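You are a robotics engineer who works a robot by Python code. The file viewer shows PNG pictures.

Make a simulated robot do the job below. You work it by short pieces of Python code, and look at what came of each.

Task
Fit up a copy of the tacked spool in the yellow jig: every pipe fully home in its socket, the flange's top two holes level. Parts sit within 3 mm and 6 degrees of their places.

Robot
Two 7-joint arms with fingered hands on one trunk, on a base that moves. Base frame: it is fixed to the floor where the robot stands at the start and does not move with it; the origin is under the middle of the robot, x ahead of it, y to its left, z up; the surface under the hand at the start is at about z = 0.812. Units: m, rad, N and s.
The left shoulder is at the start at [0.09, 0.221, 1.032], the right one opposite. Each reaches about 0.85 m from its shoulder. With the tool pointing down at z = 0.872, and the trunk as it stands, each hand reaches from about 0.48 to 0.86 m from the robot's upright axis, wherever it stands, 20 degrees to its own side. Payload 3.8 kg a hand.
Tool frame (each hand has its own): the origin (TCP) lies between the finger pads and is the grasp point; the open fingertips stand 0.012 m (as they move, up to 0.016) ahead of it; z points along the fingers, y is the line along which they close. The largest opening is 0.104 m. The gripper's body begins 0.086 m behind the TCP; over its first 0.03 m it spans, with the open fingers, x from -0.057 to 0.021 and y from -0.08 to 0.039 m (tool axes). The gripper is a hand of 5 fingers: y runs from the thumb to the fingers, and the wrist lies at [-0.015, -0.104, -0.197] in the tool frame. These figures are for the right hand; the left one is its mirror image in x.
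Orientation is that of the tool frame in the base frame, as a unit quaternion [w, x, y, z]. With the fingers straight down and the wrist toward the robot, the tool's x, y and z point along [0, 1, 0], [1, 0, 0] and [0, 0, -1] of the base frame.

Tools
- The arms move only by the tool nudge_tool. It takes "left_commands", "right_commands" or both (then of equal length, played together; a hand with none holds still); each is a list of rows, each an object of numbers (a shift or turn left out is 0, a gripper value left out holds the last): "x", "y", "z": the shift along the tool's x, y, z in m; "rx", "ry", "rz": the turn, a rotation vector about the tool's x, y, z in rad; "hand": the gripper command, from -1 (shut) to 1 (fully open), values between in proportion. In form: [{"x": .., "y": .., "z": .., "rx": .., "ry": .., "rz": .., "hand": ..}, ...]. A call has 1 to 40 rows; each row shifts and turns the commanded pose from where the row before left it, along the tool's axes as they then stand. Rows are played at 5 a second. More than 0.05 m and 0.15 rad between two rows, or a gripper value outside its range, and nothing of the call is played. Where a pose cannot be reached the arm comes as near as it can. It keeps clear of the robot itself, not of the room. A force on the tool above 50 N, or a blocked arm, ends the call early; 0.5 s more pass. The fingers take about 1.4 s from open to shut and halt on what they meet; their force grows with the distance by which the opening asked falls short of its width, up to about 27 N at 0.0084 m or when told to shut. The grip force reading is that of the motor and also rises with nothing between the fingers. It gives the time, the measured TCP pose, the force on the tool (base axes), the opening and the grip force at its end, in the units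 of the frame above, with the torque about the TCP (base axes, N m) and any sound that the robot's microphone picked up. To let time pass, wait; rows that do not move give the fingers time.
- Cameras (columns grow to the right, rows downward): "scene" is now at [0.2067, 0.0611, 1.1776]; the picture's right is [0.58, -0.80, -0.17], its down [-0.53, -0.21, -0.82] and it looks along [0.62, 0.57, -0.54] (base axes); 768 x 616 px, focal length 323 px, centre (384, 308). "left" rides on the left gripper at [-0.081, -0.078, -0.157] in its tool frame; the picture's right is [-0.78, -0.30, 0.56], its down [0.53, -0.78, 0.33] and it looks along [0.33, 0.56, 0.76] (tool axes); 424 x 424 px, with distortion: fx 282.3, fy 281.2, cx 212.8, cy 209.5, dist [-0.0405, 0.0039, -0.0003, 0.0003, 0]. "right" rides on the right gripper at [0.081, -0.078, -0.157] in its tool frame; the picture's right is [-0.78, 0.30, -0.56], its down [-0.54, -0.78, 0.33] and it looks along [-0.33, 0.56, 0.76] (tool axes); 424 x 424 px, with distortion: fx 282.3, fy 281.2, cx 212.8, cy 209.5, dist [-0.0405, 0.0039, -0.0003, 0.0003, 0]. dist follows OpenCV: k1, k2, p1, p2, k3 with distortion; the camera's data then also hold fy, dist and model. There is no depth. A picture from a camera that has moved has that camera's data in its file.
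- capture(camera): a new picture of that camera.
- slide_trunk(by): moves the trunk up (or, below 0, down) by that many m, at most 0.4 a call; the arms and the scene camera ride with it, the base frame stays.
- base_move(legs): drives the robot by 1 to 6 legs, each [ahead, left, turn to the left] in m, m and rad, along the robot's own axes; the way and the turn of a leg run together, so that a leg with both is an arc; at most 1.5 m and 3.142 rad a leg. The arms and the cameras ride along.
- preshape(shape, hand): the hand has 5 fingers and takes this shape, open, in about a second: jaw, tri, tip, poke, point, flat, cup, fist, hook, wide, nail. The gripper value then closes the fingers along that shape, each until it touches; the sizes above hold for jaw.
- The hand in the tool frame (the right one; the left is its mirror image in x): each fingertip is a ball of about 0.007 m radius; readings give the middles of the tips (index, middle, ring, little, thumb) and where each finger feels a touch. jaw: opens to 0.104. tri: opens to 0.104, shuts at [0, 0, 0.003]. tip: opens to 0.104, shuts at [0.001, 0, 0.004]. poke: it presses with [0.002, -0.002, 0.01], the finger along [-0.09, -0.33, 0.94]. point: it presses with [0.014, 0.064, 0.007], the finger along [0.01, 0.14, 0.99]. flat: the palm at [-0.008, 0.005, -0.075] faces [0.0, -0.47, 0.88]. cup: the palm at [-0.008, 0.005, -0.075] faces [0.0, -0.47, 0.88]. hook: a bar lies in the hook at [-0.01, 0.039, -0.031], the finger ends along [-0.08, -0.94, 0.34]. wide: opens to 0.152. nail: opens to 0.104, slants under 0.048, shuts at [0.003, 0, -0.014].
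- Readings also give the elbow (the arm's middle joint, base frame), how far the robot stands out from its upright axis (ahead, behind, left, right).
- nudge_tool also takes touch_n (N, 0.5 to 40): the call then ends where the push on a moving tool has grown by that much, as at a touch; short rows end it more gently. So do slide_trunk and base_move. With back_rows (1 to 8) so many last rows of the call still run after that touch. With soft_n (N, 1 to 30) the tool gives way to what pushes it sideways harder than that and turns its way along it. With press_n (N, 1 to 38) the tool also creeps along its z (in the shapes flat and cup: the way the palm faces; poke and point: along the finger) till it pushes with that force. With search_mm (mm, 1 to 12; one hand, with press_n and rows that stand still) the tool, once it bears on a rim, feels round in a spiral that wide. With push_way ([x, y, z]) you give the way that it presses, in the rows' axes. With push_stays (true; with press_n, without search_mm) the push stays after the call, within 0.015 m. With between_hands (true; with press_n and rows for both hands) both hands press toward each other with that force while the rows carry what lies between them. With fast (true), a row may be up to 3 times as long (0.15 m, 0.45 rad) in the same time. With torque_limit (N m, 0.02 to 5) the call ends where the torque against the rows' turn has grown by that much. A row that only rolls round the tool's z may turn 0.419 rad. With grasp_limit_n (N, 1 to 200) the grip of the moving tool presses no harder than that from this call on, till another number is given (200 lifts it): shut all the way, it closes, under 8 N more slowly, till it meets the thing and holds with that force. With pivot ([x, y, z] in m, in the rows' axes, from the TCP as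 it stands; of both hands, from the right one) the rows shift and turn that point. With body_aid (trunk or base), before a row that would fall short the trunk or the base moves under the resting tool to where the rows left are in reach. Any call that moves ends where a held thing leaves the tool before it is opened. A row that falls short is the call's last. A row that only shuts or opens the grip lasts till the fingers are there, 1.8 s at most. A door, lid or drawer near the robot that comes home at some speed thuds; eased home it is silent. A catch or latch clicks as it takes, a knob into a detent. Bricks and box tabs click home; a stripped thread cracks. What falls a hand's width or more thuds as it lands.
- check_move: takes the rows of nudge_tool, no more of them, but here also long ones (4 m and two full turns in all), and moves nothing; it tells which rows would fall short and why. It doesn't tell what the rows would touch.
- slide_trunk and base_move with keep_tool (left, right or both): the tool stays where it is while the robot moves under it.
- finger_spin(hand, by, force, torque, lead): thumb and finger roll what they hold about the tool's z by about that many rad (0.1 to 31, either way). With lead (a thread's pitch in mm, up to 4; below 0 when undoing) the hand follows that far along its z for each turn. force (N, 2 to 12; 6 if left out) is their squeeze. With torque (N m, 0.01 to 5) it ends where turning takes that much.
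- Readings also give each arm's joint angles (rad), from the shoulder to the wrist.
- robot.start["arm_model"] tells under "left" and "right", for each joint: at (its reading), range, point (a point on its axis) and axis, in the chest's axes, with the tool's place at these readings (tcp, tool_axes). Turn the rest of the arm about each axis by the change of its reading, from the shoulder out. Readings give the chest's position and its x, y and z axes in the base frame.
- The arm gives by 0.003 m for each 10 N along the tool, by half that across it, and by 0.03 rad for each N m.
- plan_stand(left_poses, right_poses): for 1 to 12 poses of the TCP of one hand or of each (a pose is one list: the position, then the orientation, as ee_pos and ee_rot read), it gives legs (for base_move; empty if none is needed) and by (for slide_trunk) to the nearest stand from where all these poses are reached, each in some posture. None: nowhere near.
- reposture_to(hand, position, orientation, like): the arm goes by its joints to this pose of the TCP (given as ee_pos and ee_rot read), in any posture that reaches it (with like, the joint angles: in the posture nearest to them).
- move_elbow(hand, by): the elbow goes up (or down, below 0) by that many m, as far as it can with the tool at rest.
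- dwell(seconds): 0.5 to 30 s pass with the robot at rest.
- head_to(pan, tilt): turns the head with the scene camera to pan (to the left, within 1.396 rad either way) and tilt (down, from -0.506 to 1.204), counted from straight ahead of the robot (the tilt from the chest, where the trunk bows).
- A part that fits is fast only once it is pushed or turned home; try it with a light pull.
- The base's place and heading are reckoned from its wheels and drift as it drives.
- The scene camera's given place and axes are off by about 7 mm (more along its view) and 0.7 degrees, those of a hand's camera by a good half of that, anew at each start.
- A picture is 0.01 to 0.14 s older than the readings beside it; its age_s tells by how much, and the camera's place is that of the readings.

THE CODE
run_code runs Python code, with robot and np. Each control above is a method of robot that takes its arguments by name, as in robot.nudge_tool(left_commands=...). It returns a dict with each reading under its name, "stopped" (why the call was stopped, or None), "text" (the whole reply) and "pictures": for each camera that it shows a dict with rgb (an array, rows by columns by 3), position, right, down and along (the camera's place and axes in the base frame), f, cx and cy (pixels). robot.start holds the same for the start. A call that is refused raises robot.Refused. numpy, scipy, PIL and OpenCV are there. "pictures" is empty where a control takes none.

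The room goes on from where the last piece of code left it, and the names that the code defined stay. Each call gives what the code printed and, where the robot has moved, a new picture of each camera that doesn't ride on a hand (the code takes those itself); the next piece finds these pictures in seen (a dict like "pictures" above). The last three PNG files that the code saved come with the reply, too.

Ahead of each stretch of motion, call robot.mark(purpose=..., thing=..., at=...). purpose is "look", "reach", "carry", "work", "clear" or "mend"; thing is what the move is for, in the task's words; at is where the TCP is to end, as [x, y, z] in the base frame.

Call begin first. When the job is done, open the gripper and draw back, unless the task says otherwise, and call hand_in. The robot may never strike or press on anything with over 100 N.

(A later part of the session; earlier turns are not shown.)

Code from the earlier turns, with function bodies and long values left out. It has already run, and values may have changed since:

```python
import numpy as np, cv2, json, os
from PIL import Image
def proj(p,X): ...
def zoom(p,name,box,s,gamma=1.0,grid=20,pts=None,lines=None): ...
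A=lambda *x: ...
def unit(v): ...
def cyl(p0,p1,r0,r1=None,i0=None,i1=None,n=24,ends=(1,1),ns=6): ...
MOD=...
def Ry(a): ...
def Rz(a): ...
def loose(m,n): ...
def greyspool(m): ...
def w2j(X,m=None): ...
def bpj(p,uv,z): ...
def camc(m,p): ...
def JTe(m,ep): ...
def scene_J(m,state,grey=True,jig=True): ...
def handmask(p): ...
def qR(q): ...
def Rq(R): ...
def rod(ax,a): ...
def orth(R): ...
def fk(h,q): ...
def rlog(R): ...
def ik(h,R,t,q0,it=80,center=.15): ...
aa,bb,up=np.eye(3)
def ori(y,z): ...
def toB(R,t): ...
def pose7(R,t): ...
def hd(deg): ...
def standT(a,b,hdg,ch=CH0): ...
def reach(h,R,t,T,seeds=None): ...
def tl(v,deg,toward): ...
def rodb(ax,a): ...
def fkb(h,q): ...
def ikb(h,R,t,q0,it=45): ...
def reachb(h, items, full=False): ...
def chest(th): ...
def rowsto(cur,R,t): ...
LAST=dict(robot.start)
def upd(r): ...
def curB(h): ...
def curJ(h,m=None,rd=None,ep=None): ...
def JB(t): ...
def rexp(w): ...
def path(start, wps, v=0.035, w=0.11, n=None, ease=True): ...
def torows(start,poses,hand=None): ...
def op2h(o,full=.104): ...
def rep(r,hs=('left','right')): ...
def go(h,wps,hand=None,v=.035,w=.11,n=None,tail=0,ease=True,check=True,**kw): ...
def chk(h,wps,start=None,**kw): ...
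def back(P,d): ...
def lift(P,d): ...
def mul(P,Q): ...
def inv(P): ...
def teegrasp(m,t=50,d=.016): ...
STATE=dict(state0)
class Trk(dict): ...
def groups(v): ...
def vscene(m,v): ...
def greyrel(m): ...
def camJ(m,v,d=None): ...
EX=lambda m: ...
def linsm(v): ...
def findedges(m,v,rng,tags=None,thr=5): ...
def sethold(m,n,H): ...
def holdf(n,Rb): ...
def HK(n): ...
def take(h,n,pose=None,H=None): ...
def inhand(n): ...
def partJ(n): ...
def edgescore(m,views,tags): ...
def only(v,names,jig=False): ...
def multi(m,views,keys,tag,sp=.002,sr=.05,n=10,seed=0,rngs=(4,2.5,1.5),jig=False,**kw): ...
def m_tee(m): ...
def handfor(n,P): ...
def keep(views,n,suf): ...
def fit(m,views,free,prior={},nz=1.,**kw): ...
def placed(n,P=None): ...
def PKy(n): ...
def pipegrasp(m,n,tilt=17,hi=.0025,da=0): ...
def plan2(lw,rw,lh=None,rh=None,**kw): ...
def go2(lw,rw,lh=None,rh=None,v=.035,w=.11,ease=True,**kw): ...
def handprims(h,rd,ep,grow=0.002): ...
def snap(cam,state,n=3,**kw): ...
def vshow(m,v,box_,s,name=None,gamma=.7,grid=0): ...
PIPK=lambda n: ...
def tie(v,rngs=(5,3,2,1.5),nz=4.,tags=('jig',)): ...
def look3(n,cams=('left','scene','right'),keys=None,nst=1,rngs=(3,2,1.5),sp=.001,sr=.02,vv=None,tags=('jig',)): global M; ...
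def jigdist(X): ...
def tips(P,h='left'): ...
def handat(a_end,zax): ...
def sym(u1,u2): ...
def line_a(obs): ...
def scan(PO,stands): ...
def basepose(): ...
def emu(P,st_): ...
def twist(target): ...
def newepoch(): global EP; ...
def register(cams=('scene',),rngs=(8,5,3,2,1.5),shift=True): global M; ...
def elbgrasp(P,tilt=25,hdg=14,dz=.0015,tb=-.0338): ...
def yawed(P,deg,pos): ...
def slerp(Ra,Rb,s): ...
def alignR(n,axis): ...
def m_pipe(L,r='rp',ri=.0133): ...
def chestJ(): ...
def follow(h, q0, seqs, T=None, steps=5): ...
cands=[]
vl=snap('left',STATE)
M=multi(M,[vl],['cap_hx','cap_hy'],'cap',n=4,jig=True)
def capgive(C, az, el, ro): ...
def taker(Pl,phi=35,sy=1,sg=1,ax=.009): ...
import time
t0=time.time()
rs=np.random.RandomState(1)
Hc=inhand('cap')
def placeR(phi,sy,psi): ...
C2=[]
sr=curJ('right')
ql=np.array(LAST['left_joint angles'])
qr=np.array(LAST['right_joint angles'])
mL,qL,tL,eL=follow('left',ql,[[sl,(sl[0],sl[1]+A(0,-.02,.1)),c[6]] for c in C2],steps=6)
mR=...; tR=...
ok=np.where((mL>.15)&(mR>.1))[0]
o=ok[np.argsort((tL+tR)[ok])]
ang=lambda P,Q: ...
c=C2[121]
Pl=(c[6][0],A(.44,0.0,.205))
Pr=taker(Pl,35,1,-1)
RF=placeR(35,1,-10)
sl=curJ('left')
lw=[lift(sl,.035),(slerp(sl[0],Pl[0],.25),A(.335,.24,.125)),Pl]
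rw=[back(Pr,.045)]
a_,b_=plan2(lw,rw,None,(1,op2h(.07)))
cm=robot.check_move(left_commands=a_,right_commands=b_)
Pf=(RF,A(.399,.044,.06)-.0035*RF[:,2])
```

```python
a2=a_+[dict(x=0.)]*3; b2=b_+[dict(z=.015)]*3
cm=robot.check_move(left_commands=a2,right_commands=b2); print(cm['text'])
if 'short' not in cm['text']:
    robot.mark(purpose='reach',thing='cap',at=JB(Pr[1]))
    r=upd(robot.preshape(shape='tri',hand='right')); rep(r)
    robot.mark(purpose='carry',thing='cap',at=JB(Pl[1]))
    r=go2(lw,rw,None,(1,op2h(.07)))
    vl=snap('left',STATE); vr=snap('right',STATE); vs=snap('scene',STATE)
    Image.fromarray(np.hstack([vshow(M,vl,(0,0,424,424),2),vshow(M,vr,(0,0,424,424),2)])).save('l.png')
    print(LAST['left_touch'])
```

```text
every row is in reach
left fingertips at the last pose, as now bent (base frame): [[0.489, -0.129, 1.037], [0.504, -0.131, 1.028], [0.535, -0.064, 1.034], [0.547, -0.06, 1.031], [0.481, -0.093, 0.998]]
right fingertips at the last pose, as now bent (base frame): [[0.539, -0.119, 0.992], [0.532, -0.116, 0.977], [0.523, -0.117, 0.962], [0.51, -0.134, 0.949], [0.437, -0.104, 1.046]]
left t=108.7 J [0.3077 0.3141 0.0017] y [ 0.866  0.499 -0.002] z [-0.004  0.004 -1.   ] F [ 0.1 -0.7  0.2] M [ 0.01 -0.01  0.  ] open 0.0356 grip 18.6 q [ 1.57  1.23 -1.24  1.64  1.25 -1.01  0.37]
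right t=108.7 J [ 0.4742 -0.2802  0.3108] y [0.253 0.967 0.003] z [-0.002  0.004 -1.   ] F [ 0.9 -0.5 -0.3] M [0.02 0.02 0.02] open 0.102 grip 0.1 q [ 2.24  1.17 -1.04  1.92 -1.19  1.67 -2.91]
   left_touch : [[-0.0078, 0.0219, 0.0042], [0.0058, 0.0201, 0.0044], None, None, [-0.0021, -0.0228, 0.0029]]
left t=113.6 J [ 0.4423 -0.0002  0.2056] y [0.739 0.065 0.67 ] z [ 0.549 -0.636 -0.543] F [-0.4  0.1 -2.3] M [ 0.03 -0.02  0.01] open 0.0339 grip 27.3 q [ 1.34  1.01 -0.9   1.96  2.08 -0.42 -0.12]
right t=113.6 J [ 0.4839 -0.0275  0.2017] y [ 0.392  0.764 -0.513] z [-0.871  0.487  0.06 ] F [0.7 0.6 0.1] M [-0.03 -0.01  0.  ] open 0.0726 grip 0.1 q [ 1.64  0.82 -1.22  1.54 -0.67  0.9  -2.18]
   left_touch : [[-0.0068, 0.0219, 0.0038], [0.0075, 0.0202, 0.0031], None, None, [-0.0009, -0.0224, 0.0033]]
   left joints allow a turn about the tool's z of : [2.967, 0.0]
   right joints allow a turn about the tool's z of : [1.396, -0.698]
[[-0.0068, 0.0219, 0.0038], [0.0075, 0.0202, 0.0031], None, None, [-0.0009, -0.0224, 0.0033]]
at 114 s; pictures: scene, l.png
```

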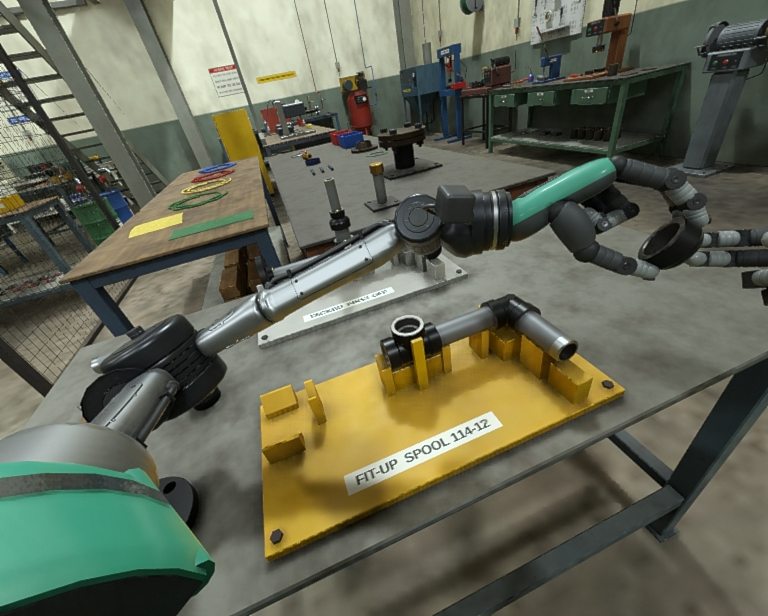

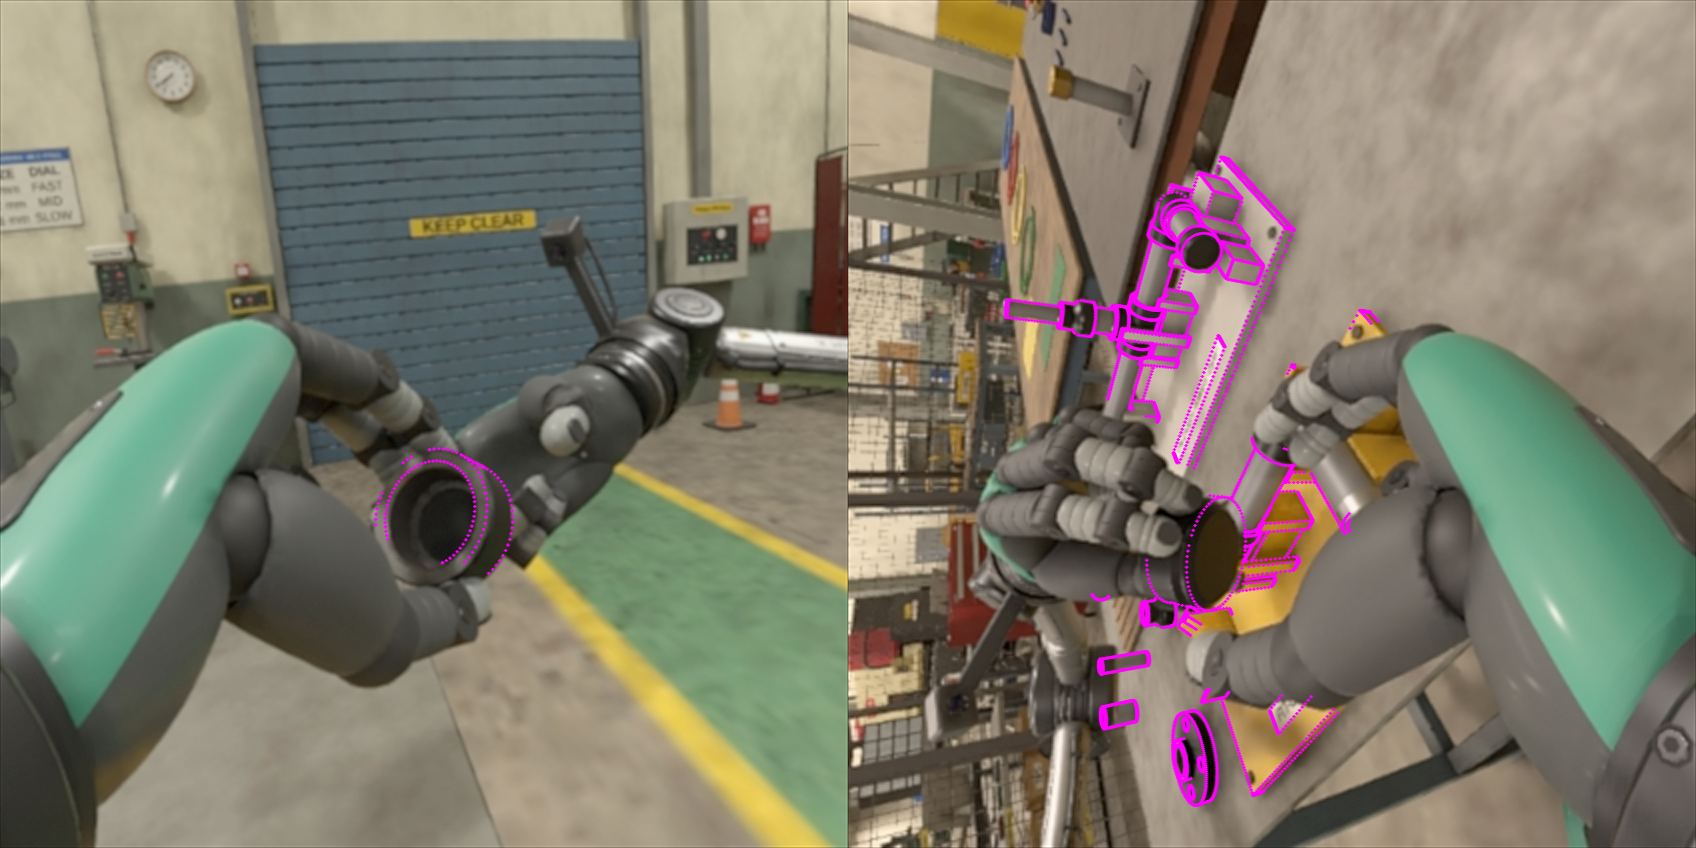

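```python
for v in(vl,vr,vs): v['nz']=np.zeros(6)
CK=['cap_hx','cap_hy','cap_hz','cap_hrx','cap_hry']
M2=multi(M,[vl,vr],CK,'cap',n=6,sp=.001,sr=.03,jig=True)
M3=multi(M2,[vr],CK[:3],'cap',n=1,jig=True)
Image.fromarray(np.hstack([vshow(M2,vl,(170,205,280,315),6),vshow(M2,vr,(120,220,230,330),6)])).save('l.png')
```

```text
24.6 [-0.0031 -0.0001  0.0128 -0.0233 -0.0236]
24.6 [-0.0032 -0.0001  0.0128 -0.0255 -0.0239]
24.6 [-0.0031 -0.      0.0129 -0.0265 -0.0228]
23.0 [-0.0046 -0.0026  0.0097  0.0291 -0.0126]
7.2 [-0.0003 -0.0031  0.009 ]
at 114 s; pictures: l.png
```

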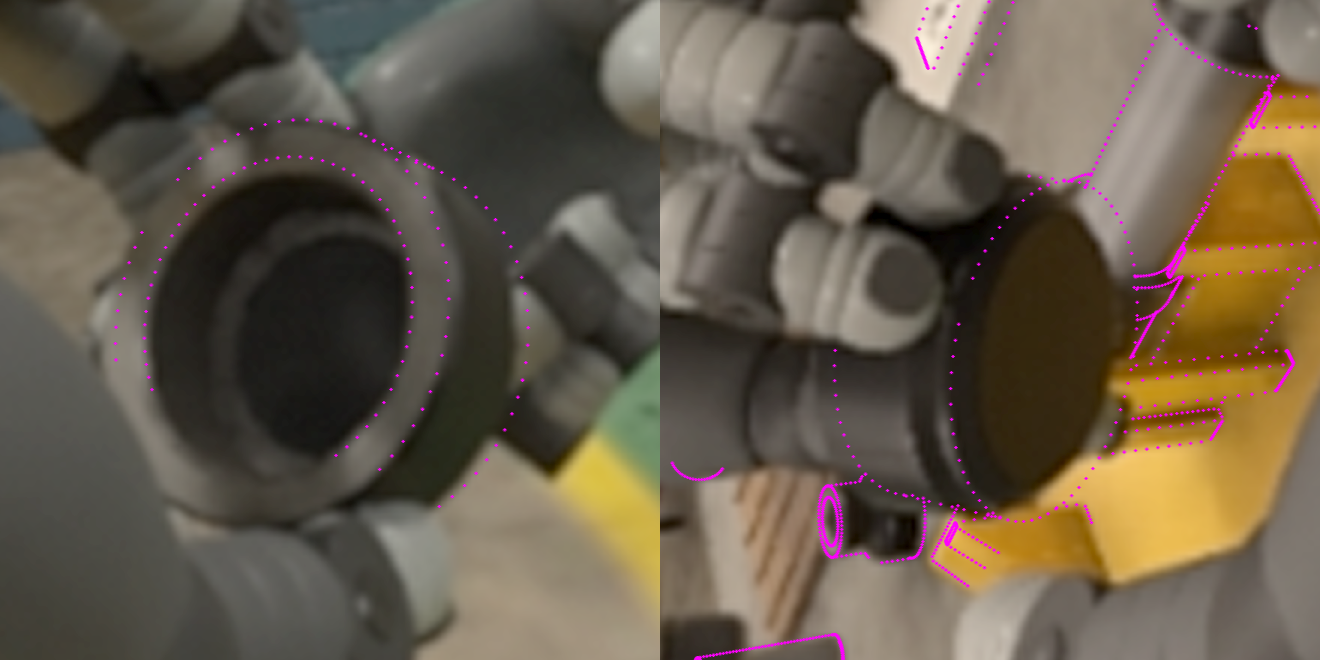

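```python
vr=snap('right',STATE,n=10); vl=snap('left',STATE,n=10); vs=snap('scene',STATE,n=8)
Image.fromarray(np.hstack([zoom(vr['p'],None,(135,238,210,313),10,gamma=.4,grid=0),zoom(vs['p'],None,(628,205,718,295),750/90,gamma=.4,grid=0)])).save('l.png')
```

```text
at 114 s; pictures: l.png
```

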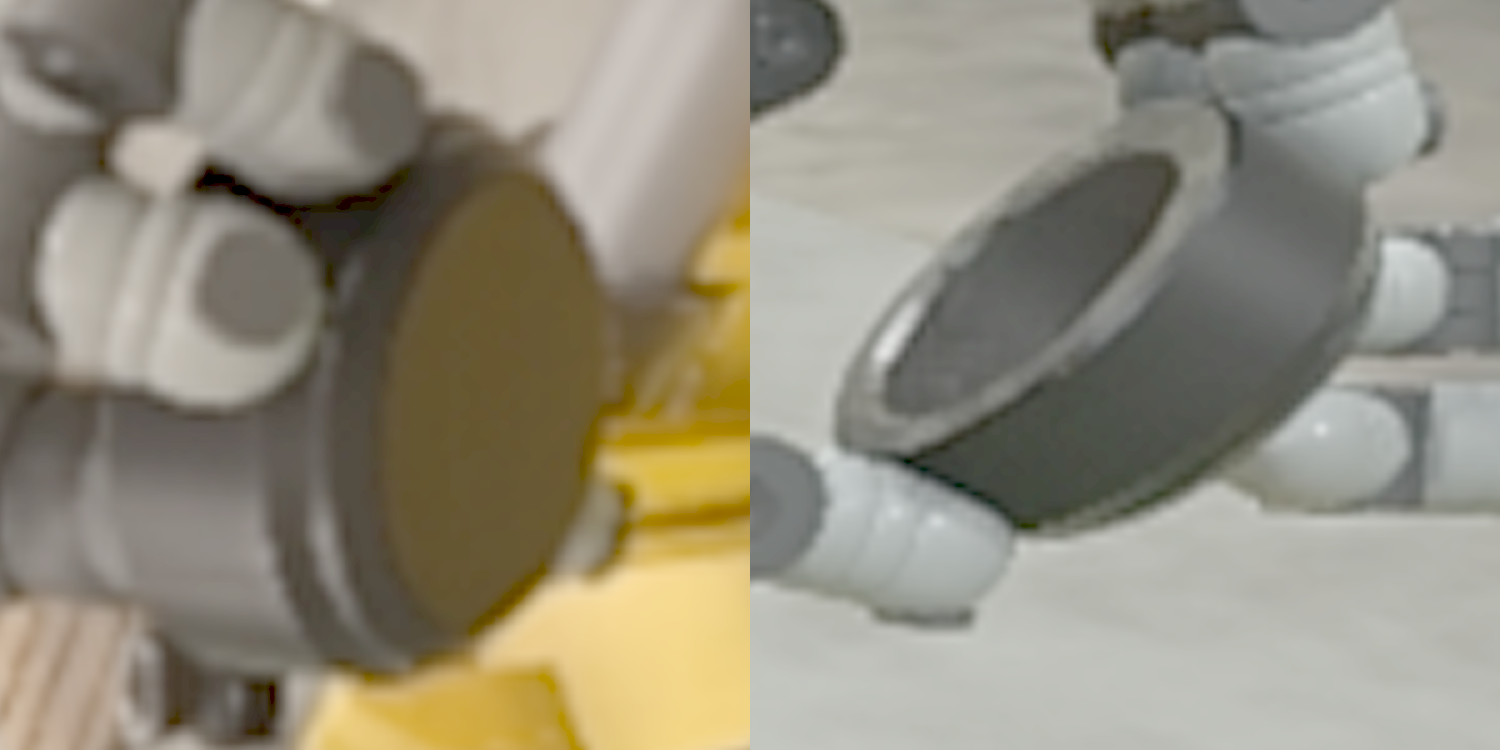

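```python
def m_cap(m): return [cyl((0,0,0),(0,0,.0025),.0188,m['rc']-.0005,ends=(1,0),ns=0),cyl((0,0,.0025),(0,0,m['hc']),m['rc'],i1=m['ri'],ns=3,ends=(0,1))]
MOD['cap']=m_cap
for v in(vl,vr,vs): v['nz']=np.zeros(6)
M2=multi(M,[vl,vr],CK,'cap',n=6,sp=.001,sr=.03,jig=True)
M3=multi(M,[vl],CK,'cap',n=4,sp=.001,sr=.03,jig=True)
M4=multi(M2,[vr],CK[:3],'cap',n=4,sp=.001,jig=True)
Image.fromarray(np.hstack([vshow(M2,vl,(170,205,280,315),6),vshow(M2,vr,(120,220,230,330),6),vshow(M2,vs,(618,195,728,305),6)])).save('l.png')
```

```text
23.8 [-0.005  -0.0024  0.01    0.0114 -0.0466]
22.2 [-0.0048 -0.0018  0.0104 -0.0076 -0.0476]
22.1 [-0.0032 -0.0012  0.0123  0.0086 -0.0107]
21.8 [-0.0034 -0.001   0.0123  0.0025 -0.0192]
17.5 [-0.0029 -0.0005  0.0132 -0.0032 -0.0165]
16.8 [-0.0015 -0.0004  0.0147  0.0176  0.0147]
16.7 [-0.0018  0.0004  0.0148 -0.0079  0.0004]
11.9 [0.0018 0.0017 0.0191 0.0418 0.0811]
10.0 [-0.0083  0.0093  0.0174]
10.0 [-0.0083  0.0092  0.0174]
10.0 [-0.0083  0.0092  0.0174]
6.2 [-0.0022  0.0026  0.0099]
at 114 s; pictures: l.png
```

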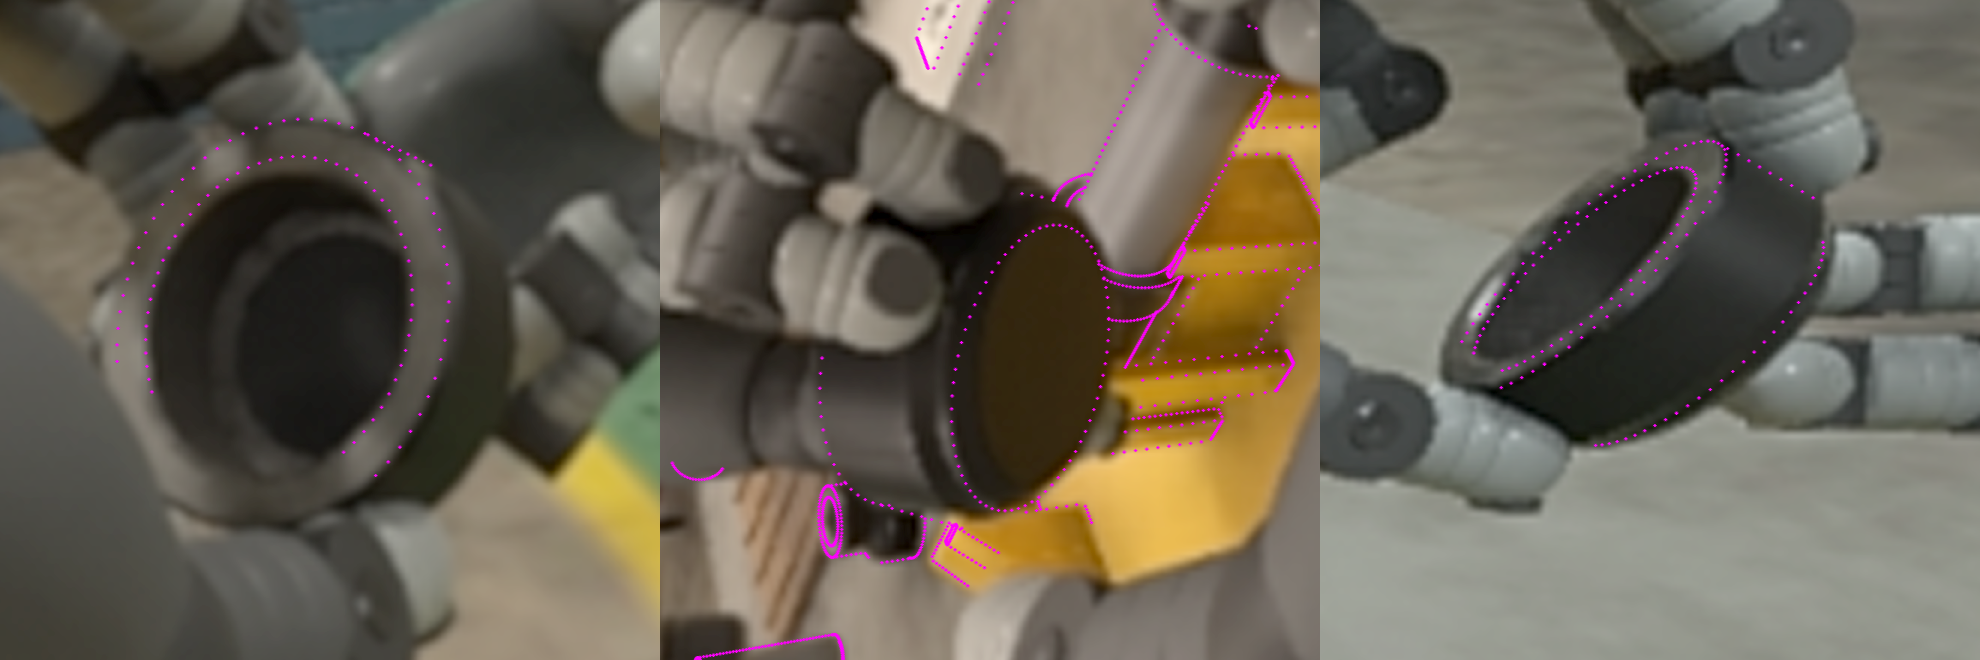

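```python
for k,x in zip(CK,(-.0025,-.0003,.0127,0,0)): M[k]=x
Pc=partJ('cap'); pr_=camJ(M,vr); pl_=camJ(M,vl); ps_=camJ(M,vs)
print(proj(pr_,Pc[1]), np.linalg.norm(Pc[1]-pr_['position']))
circ=lambda P,r,z:np.array([P[1]+P[0]@A(r*np.cos(t),r*np.sin(t),z) for t in np.linspace(0,2*np.pi,60)])
def balls(p,X,r=.007):
    out=[]
    for x in X:
        d=unit(x-p['position']); u=unit(np.cross(d,up)); w=np.cross(d,u); out.append((np.array([x+r*(u*np.cos(t)+w*np.sin(t)) for t in np.linspace(0,2*np.pi,30)]),(0,255,255)))
    return out
TL=tips(curJ('left'),'left')[[0,1,4]]; TR=tips(curJ('right'),'right')[[0,1,4]]
def sh(p,box,s): return zoom(p,None,box,s,gamma=.5,grid=0,lines=[circ(Pc,.0165,0),circ(Pc,.0222,.0045),circ(Pc,.0222,.018)]+balls(p,np.r_[TL,TR]))
Image.fromarray(np.hstack([sh(pl_,(170,190,300,320),5),sh(pr_,(120,205,250,335),5),sh(ps_,(618,185,748,315),5)])).save('l.png')
```

```text
[185.0643 276.9995] 0.22979156208520454
at 114 s; pictures: l.png
```

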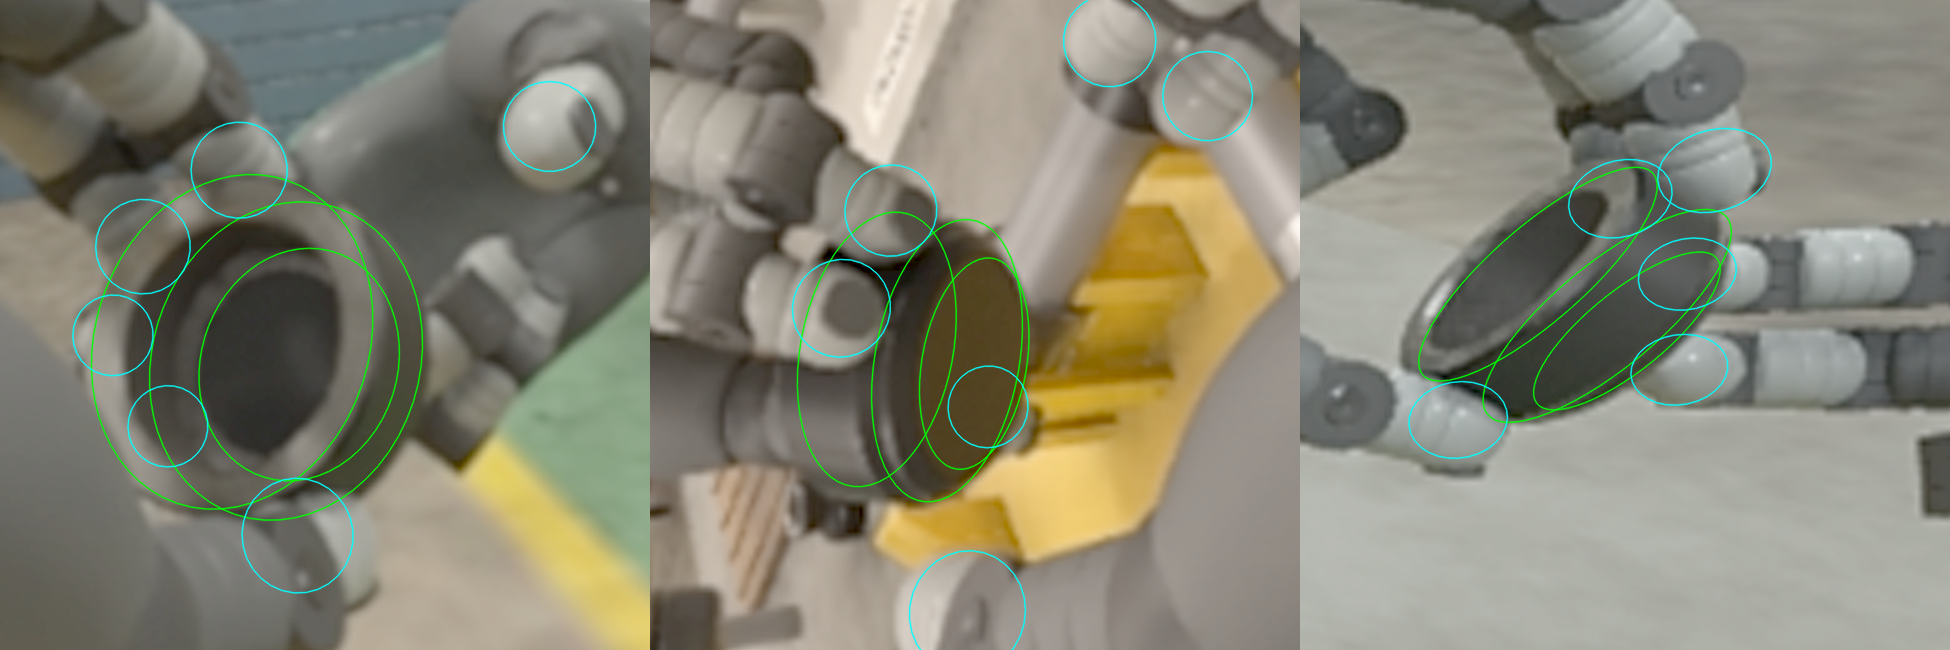

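```python
Pr=taker(curJ('left'),35,1,-1,ax=.0105)
robot.mark(purpose='reach',thing='cap',at=JB(Pr[1]))
r=go('right',[Pr],hand=op2h(.062),v=.013)
vr=snap('right',STATE,n=6); vl=snap('left',STATE,n=6); vs=snap('scene',STATE,n=4)
for v in(vl,vr,vs): v['nz']=np.zeros(6)
Pc=partJ('cap'); pr_=camJ(M,vr); pl_=camJ(M,vl); ps_=camJ(M,vs)
TL=tips(curJ('left'),'left')[[0,1,4]]; TR=tips(curJ('right'),'right')[[0,1,4]]
print('right tips in cap frame',(TR-Pc[1])@Pc[0], 'cap mid in right', (Pc[1]+.0105*Pc[0][:,2]-curJ('right')[1])@curJ('right')[0])
Image.fromarray(np.hstack([sh(pl_,(155,190,305,340),4.4),sh(pr_,(130,185,280,335),4.4),sh(ps_,(608,175,758,325),4.4)])).save('l.png')
```

```text
right t=115.2 J [ 0.4456 -0.0045  0.2055] y [ 0.392  0.768 -0.507] z [-0.871  0.487  0.064] F [-0.3 -0.4  0.1] M [-0.   -0.01 -0.02] open 0.0603 grip 0.1 q [ 1.66  0.78 -1.24  1.63 -0.73  0.78 -2.1 ]
   left_touch : [[-0.0069, 0.0226, 0.0039], [0.0077, 0.0201, 0.0046], None, None, [-0.0007, -0.0217, 0.0031]]
   right joints allow a turn about the tool's z of : [1.571, -0.873]
right tips in cap frame [[-0.0129  0.0369  0.0164]
 [-0.0255  0.0296  0.0067]
 [ 0.0201 -0.0317  0.0102]] cap mid in right [-0.0006 -0.0006  0.0034]
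at 115 s; pictures: scene, l.png
```

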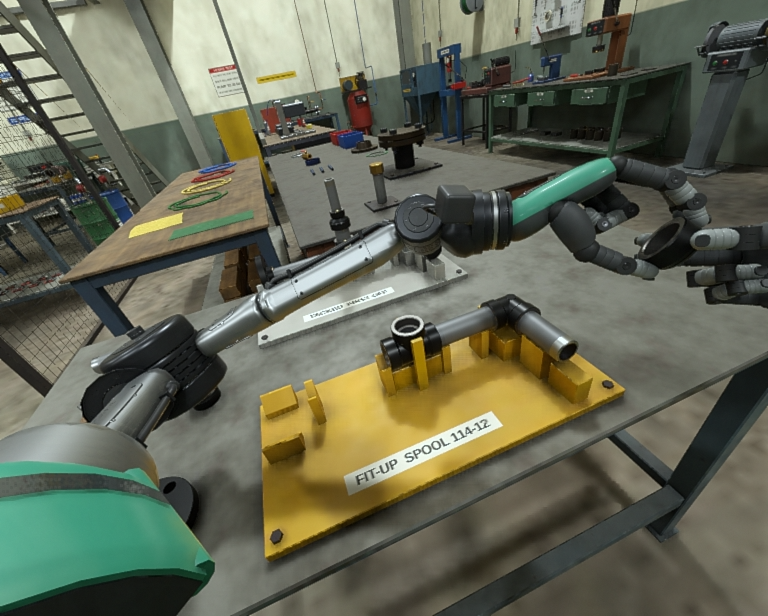

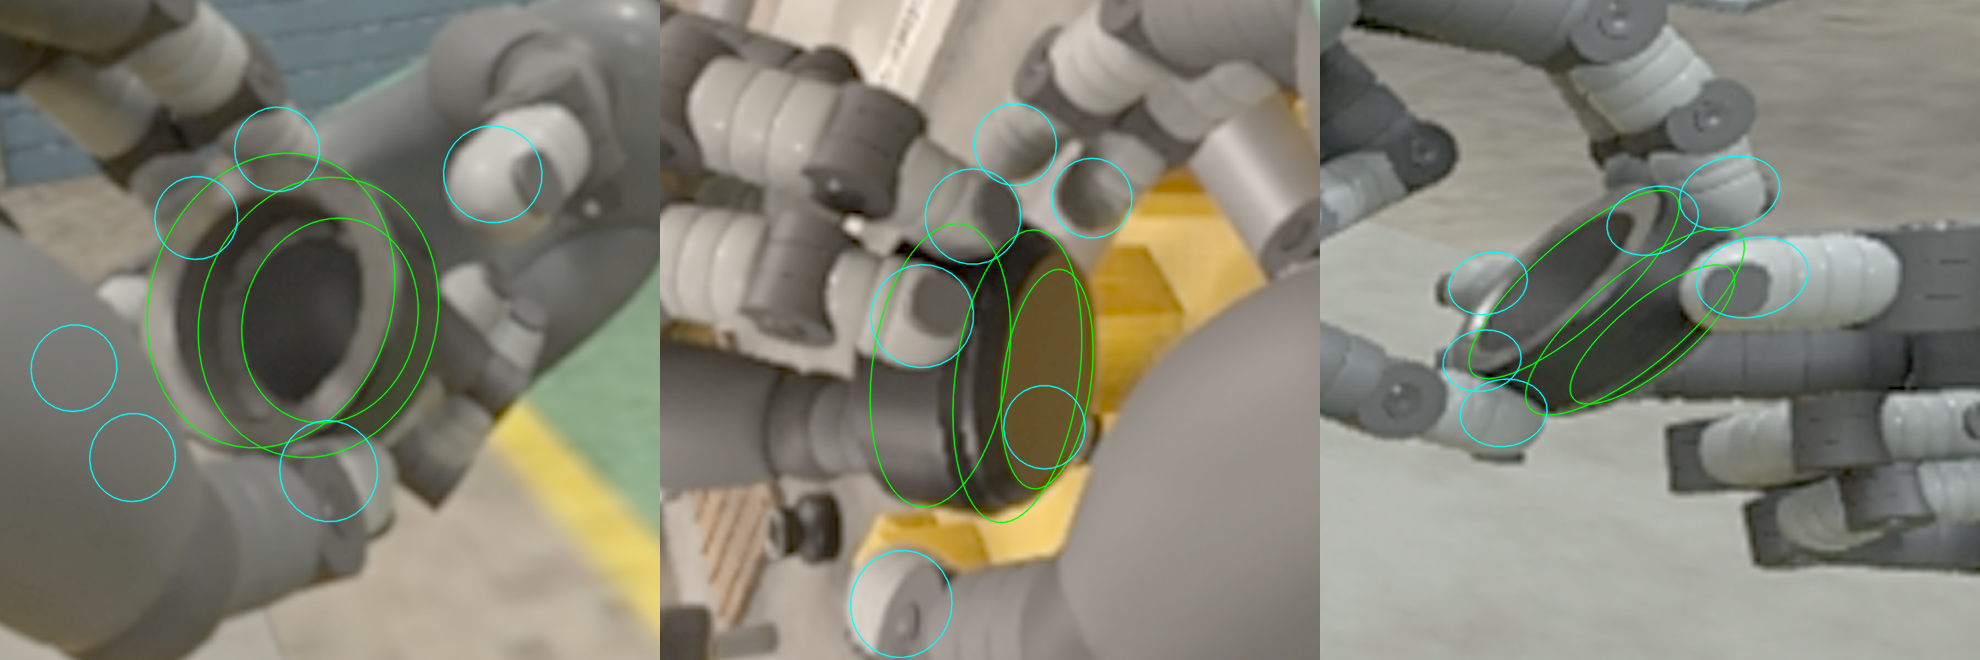

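```python
r=upd(robot.nudge_tool(right_commands=[dict(hand=-1.),dict(x=0.)])); rep(r)
print(LAST['right_fingertips'])
Pc=partJ('cap'); TR=tips(curJ('right'),'right')[[0,1,4]]; TL=tips(curJ('left'),'left')[[0,1,4]]
print('right tips in cap frame',(TR-Pc[1])@Pc[0])
vr=snap('right',STATE,n=6); vl=snap('left',STATE,n=6); vs=snap('scene',STATE,n=4)
for v in(vl,vr,vs): v['nz']=np.zeros(6)
pr_=camJ(M,vr); pl_=camJ(M,vl); ps_=camJ(M,vs)
Image.fromarray(np.hstack([sh(pl_,(155,190,305,340),4.4),sh(pr_,(130,185,280,335),4.4),sh(ps_,(608,175,758,325),4.4)])).save('l.png')
```

```text
left t=117.1 J [0.4422 0.     0.2057] y [0.739 0.065 0.671] z [ 0.549 -0.634 -0.544] F [ 0.2  0.5 -1.6] M [ 0.06  0.01 -0.04] open 0.0331 grip 26.9 q [ 1.34  1.01 -0.9   1.96  2.08 -0.42 -0.12]
right t=117.1 J [ 0.4467 -0.0048  0.2057] y [ 0.391  0.768 -0.508] z [-0.872  0.486  0.063] F [ 1.1  0.1 -0.6] M [ 0.01  0.01 -0.02] open 0.0338 grip 27.1 q [ 1.66  0.78 -1.24  1.63 -0.73  0.79 -2.1 ]
   left_mean force : [-0.06, 0.2, -1.62]
   left_touch : [[-0.0075, 0.022, 0.0039], [0.0089, 0.0202, 0.0039], None, None, [0.0002, -0.0217, 0.0028]]
   right_mean force : [0.22, -0.15, -0.08]
   right_touch : [[0.0077, 0.0206, 0.0056], [-0.0085, 0.0205, 0.004], None, None, [0.0004, -0.0223, 0.004]]
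   right joints allow a turn about the tool's z of : [1.571, -0.873]
[[0.009, 0.0254, 0.0046], [-0.0105, 0.0243, 0.0029], [-0.0252, -0.0072, -0.061], [-0.0358, -0.0081, -0.0671], [0.0009, -0.0265, 0.0025]]
right tips in cap frame [[-0.0059  0.0265  0.0161]
 [-0.0184  0.018   0.0036]
 [ 0.0153 -0.0212  0.0097]]
at 117 s; pictures: scene, l.png
```

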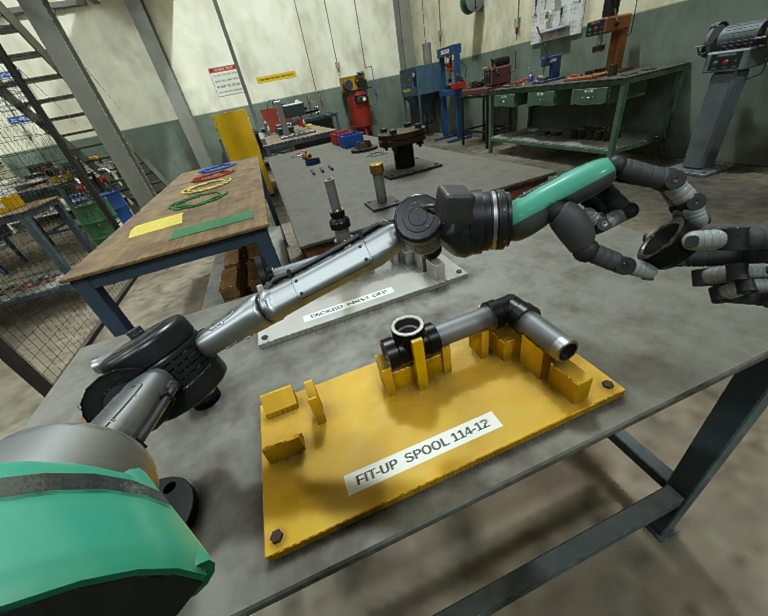

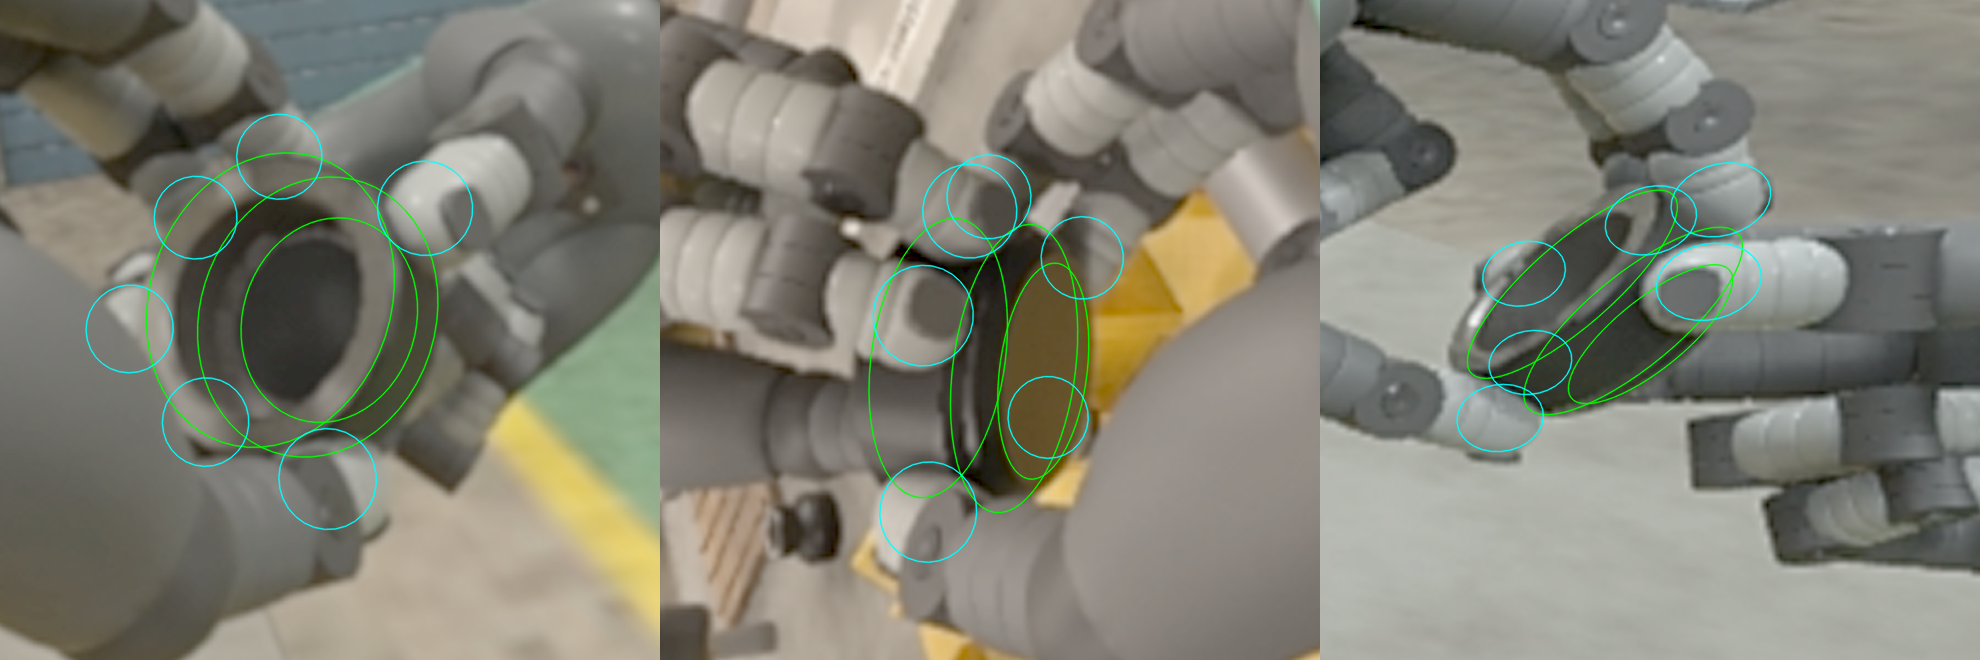

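```python
Pc=partJ('cap')
sl=curJ('left'); robot.mark(purpose='clear',thing='cap',at=JB(back(sl,.04)[1]))
rows=[dict(hand=op2h(.06))]+torows(sl,path(sl,[back(sl,.04)],v=.016,ease=False),op2h(.06))
r=upd(robot.nudge_tool(left_commands=rows)); rep(r)
take('right','cap',pose=Pc)
vr=snap('right',STATE,n=6); vl=snap('left',STATE,n=6); vs=snap('scene',STATE,n=4)
for v in(vl,vr,vs): v['nz']=np.zeros(6)
pr_=camJ(M,vr); pl_=camJ(M,vl); ps_=camJ(M,vs); Pc=partJ('cap'); TR=tips(curJ('right'),'right')[[0,1,4]]; TL=np.zeros((0,3))
Image.fromarray(np.hstack([sh(pl_,(170,185,320,335),4.4),sh(pr_,(130,185,280,335),4.4),sh(ps_,(608,175,758,325),4.4)])).save('l.png')
```

```text
left t=119.4 J [0.4198 0.0248 0.2267] y [0.738 0.067 0.671] z [ 0.551 -0.633 -0.543] F [-0.3  0.7 -0.1] M [0.03 0.01 0.06] open 0.0605 grip 0.1 q [ 1.34  1.08 -0.83  1.96  2.21 -0.49 -0.19]
right t=119.4 J [ 0.4464 -0.0046  0.2053] y [ 0.391  0.768 -0.508] z [-0.873  0.484  0.06 ] F [-0.3 -0.1 -0.1] M [0.02 0.02 0.  ] open 0.0338 grip 26.8 q [ 1.65  0.78 -1.24  1.63 -0.73  0.79 -2.1 ]
   right_touch : [[0.0087, 0.0208, 0.0035], [-0.0079, 0.0212, 0.0045], None, None, [-0.0009, -0.0234, 0.0041]]
   left joints allow a turn about the tool's z of : [2.793, -0.175]
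at 119 s; pictures: scene, l.png
```

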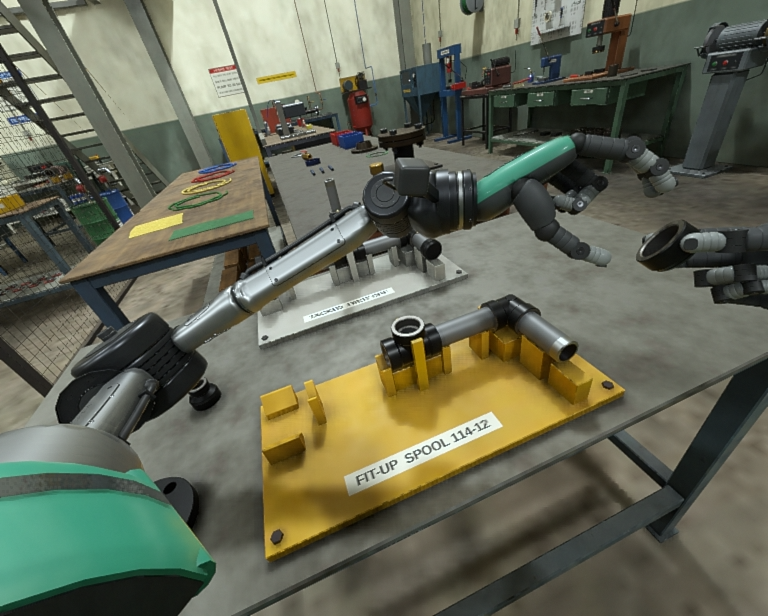

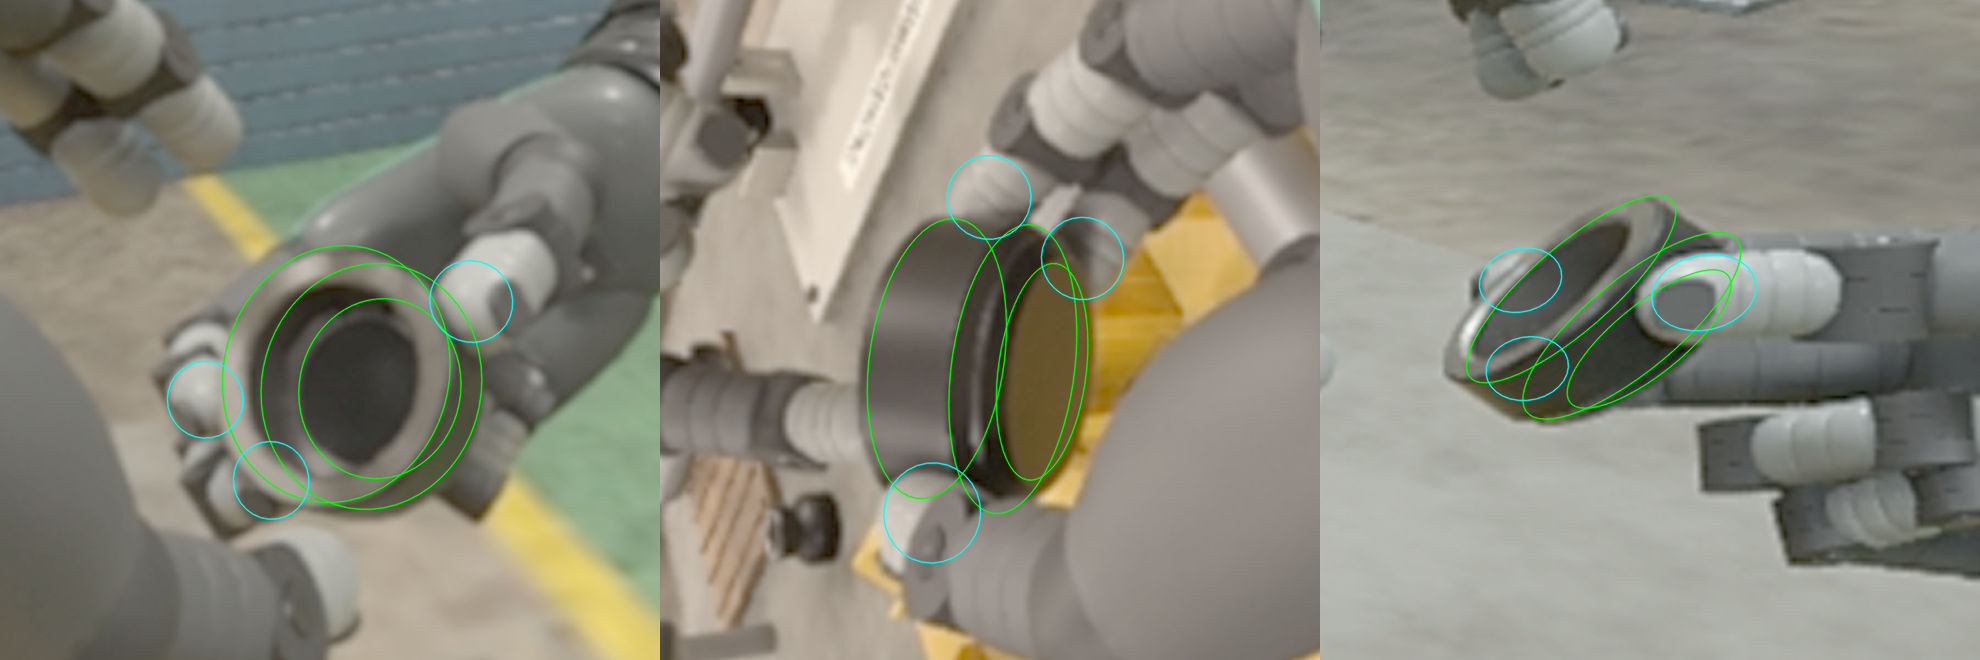

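```python
def m_cap(m): return [cyl((0,0,0),(0,0,.0045),.0165,.0205,ends=(1,0),ns=0),cyl((0,0,.0045),(0,0,m['hc']),m['rc'],i1=m['ri'],ns=3,ends=(1,1))]
MOD['cap']=m_cap
print(inhand('cap'))
CK=HK('cap')
# turn about its own axis is free: hold it with a weak prior
pri={k:(M[k],.003 if k[-2]=='h' else .08) for k in CK}
for vv in([vl],[vr],[vs],[vl,vr]):
    Mx=multi(M,vv,CK,'cap',n=4,sp=.001,sr=.02,jig=True,prior=pri); H=STATE['cap'][1](Mx); print('  ->',[v['p']['cam'] for v in vv],H[0][:,2],H[1]+.0105*H[0][:,2])
Image.fromarray(np.hstack([vshow(Mx,vl,(200,220,310,330),6),vshow(Mx,vr,(150,210,260,320),6),vshow(Mx,vs,(618,195,728,305),6)])).save('l.png')
```

```text
(array([[ 0.7103,  0.411 ,  0.5715],
       [-0.5013,  0.8653,  0.0008],
       [-0.4941, -0.2871,  0.8206]]), array([-0.0065, -0.0008, -0.0043]))
32.9 [-0.0073  0.0009 -0.0043  0.0232  0.0261 -0.0161]
32.9 [-0.0075  0.0009 -0.0043  0.0223  0.0321 -0.0157]
32.8 [-0.0075  0.0009 -0.0042  0.0215  0.0344 -0.0154]
32.5 [-0.0075  0.0009 -0.0042  0.0231  0.0335 -0.0166]
  -> ['left'] [ 0.5925 -0.0274  0.8051] [-0.0011  0.0006  0.0041]
13.1 [-0.0045 -0.0017 -0.0045 -0.0053  0.0465  0.0035]
12.3 [-0.0052 -0.0009 -0.0029 -0.0422 -0.0033  0.0301]
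12.0 [-0.0051 -0.0012 -0.0037 -0.0426 -0.0312  0.0289]
11.7 [-0.0051 -0.0013 -0.004  -0.0401 -0.0424  0.0288]
  -> ['right'] [0.609  0.0072 0.7932] [ 0.0019 -0.0016  0.0038]
12.6 [-0.0067  0.0002 -0.002  -0.0047  0.0592  0.0031]
11.0 [-0.0068 -0.0009 -0.002   0.0228 -0.0219 -0.016 ]
9.4 [-0.0075 -0.0011 -0.0036 -0.0251 -0.0256  0.0171]
9.1 [-0.0073 -0.0013 -0.0032 -0.0083 -0.0546  0.007 ]
  -> ['scene'] [0.619  0.0065 0.7854] [-0.0002  0.0003  0.0063]
35.6 [-0.0066 -0.0003 -0.003  -0.0048  0.0028  0.0033]
34.3 [-0.0057 -0.001  -0.0022 -0.0165 -0.0239  0.0116]
34.2 [-0.0057 -0.001  -0.0022 -0.0174 -0.0239  0.0121]
34.2 [-0.0057 -0.001  -0.0022 -0.0172 -0.0241  0.012 ]
  -> ['left', 'right'] [0.5738 0.0067 0.819 ] [-0.0006 -0.0002  0.0056]
at 119 s; pictures: l.png
```

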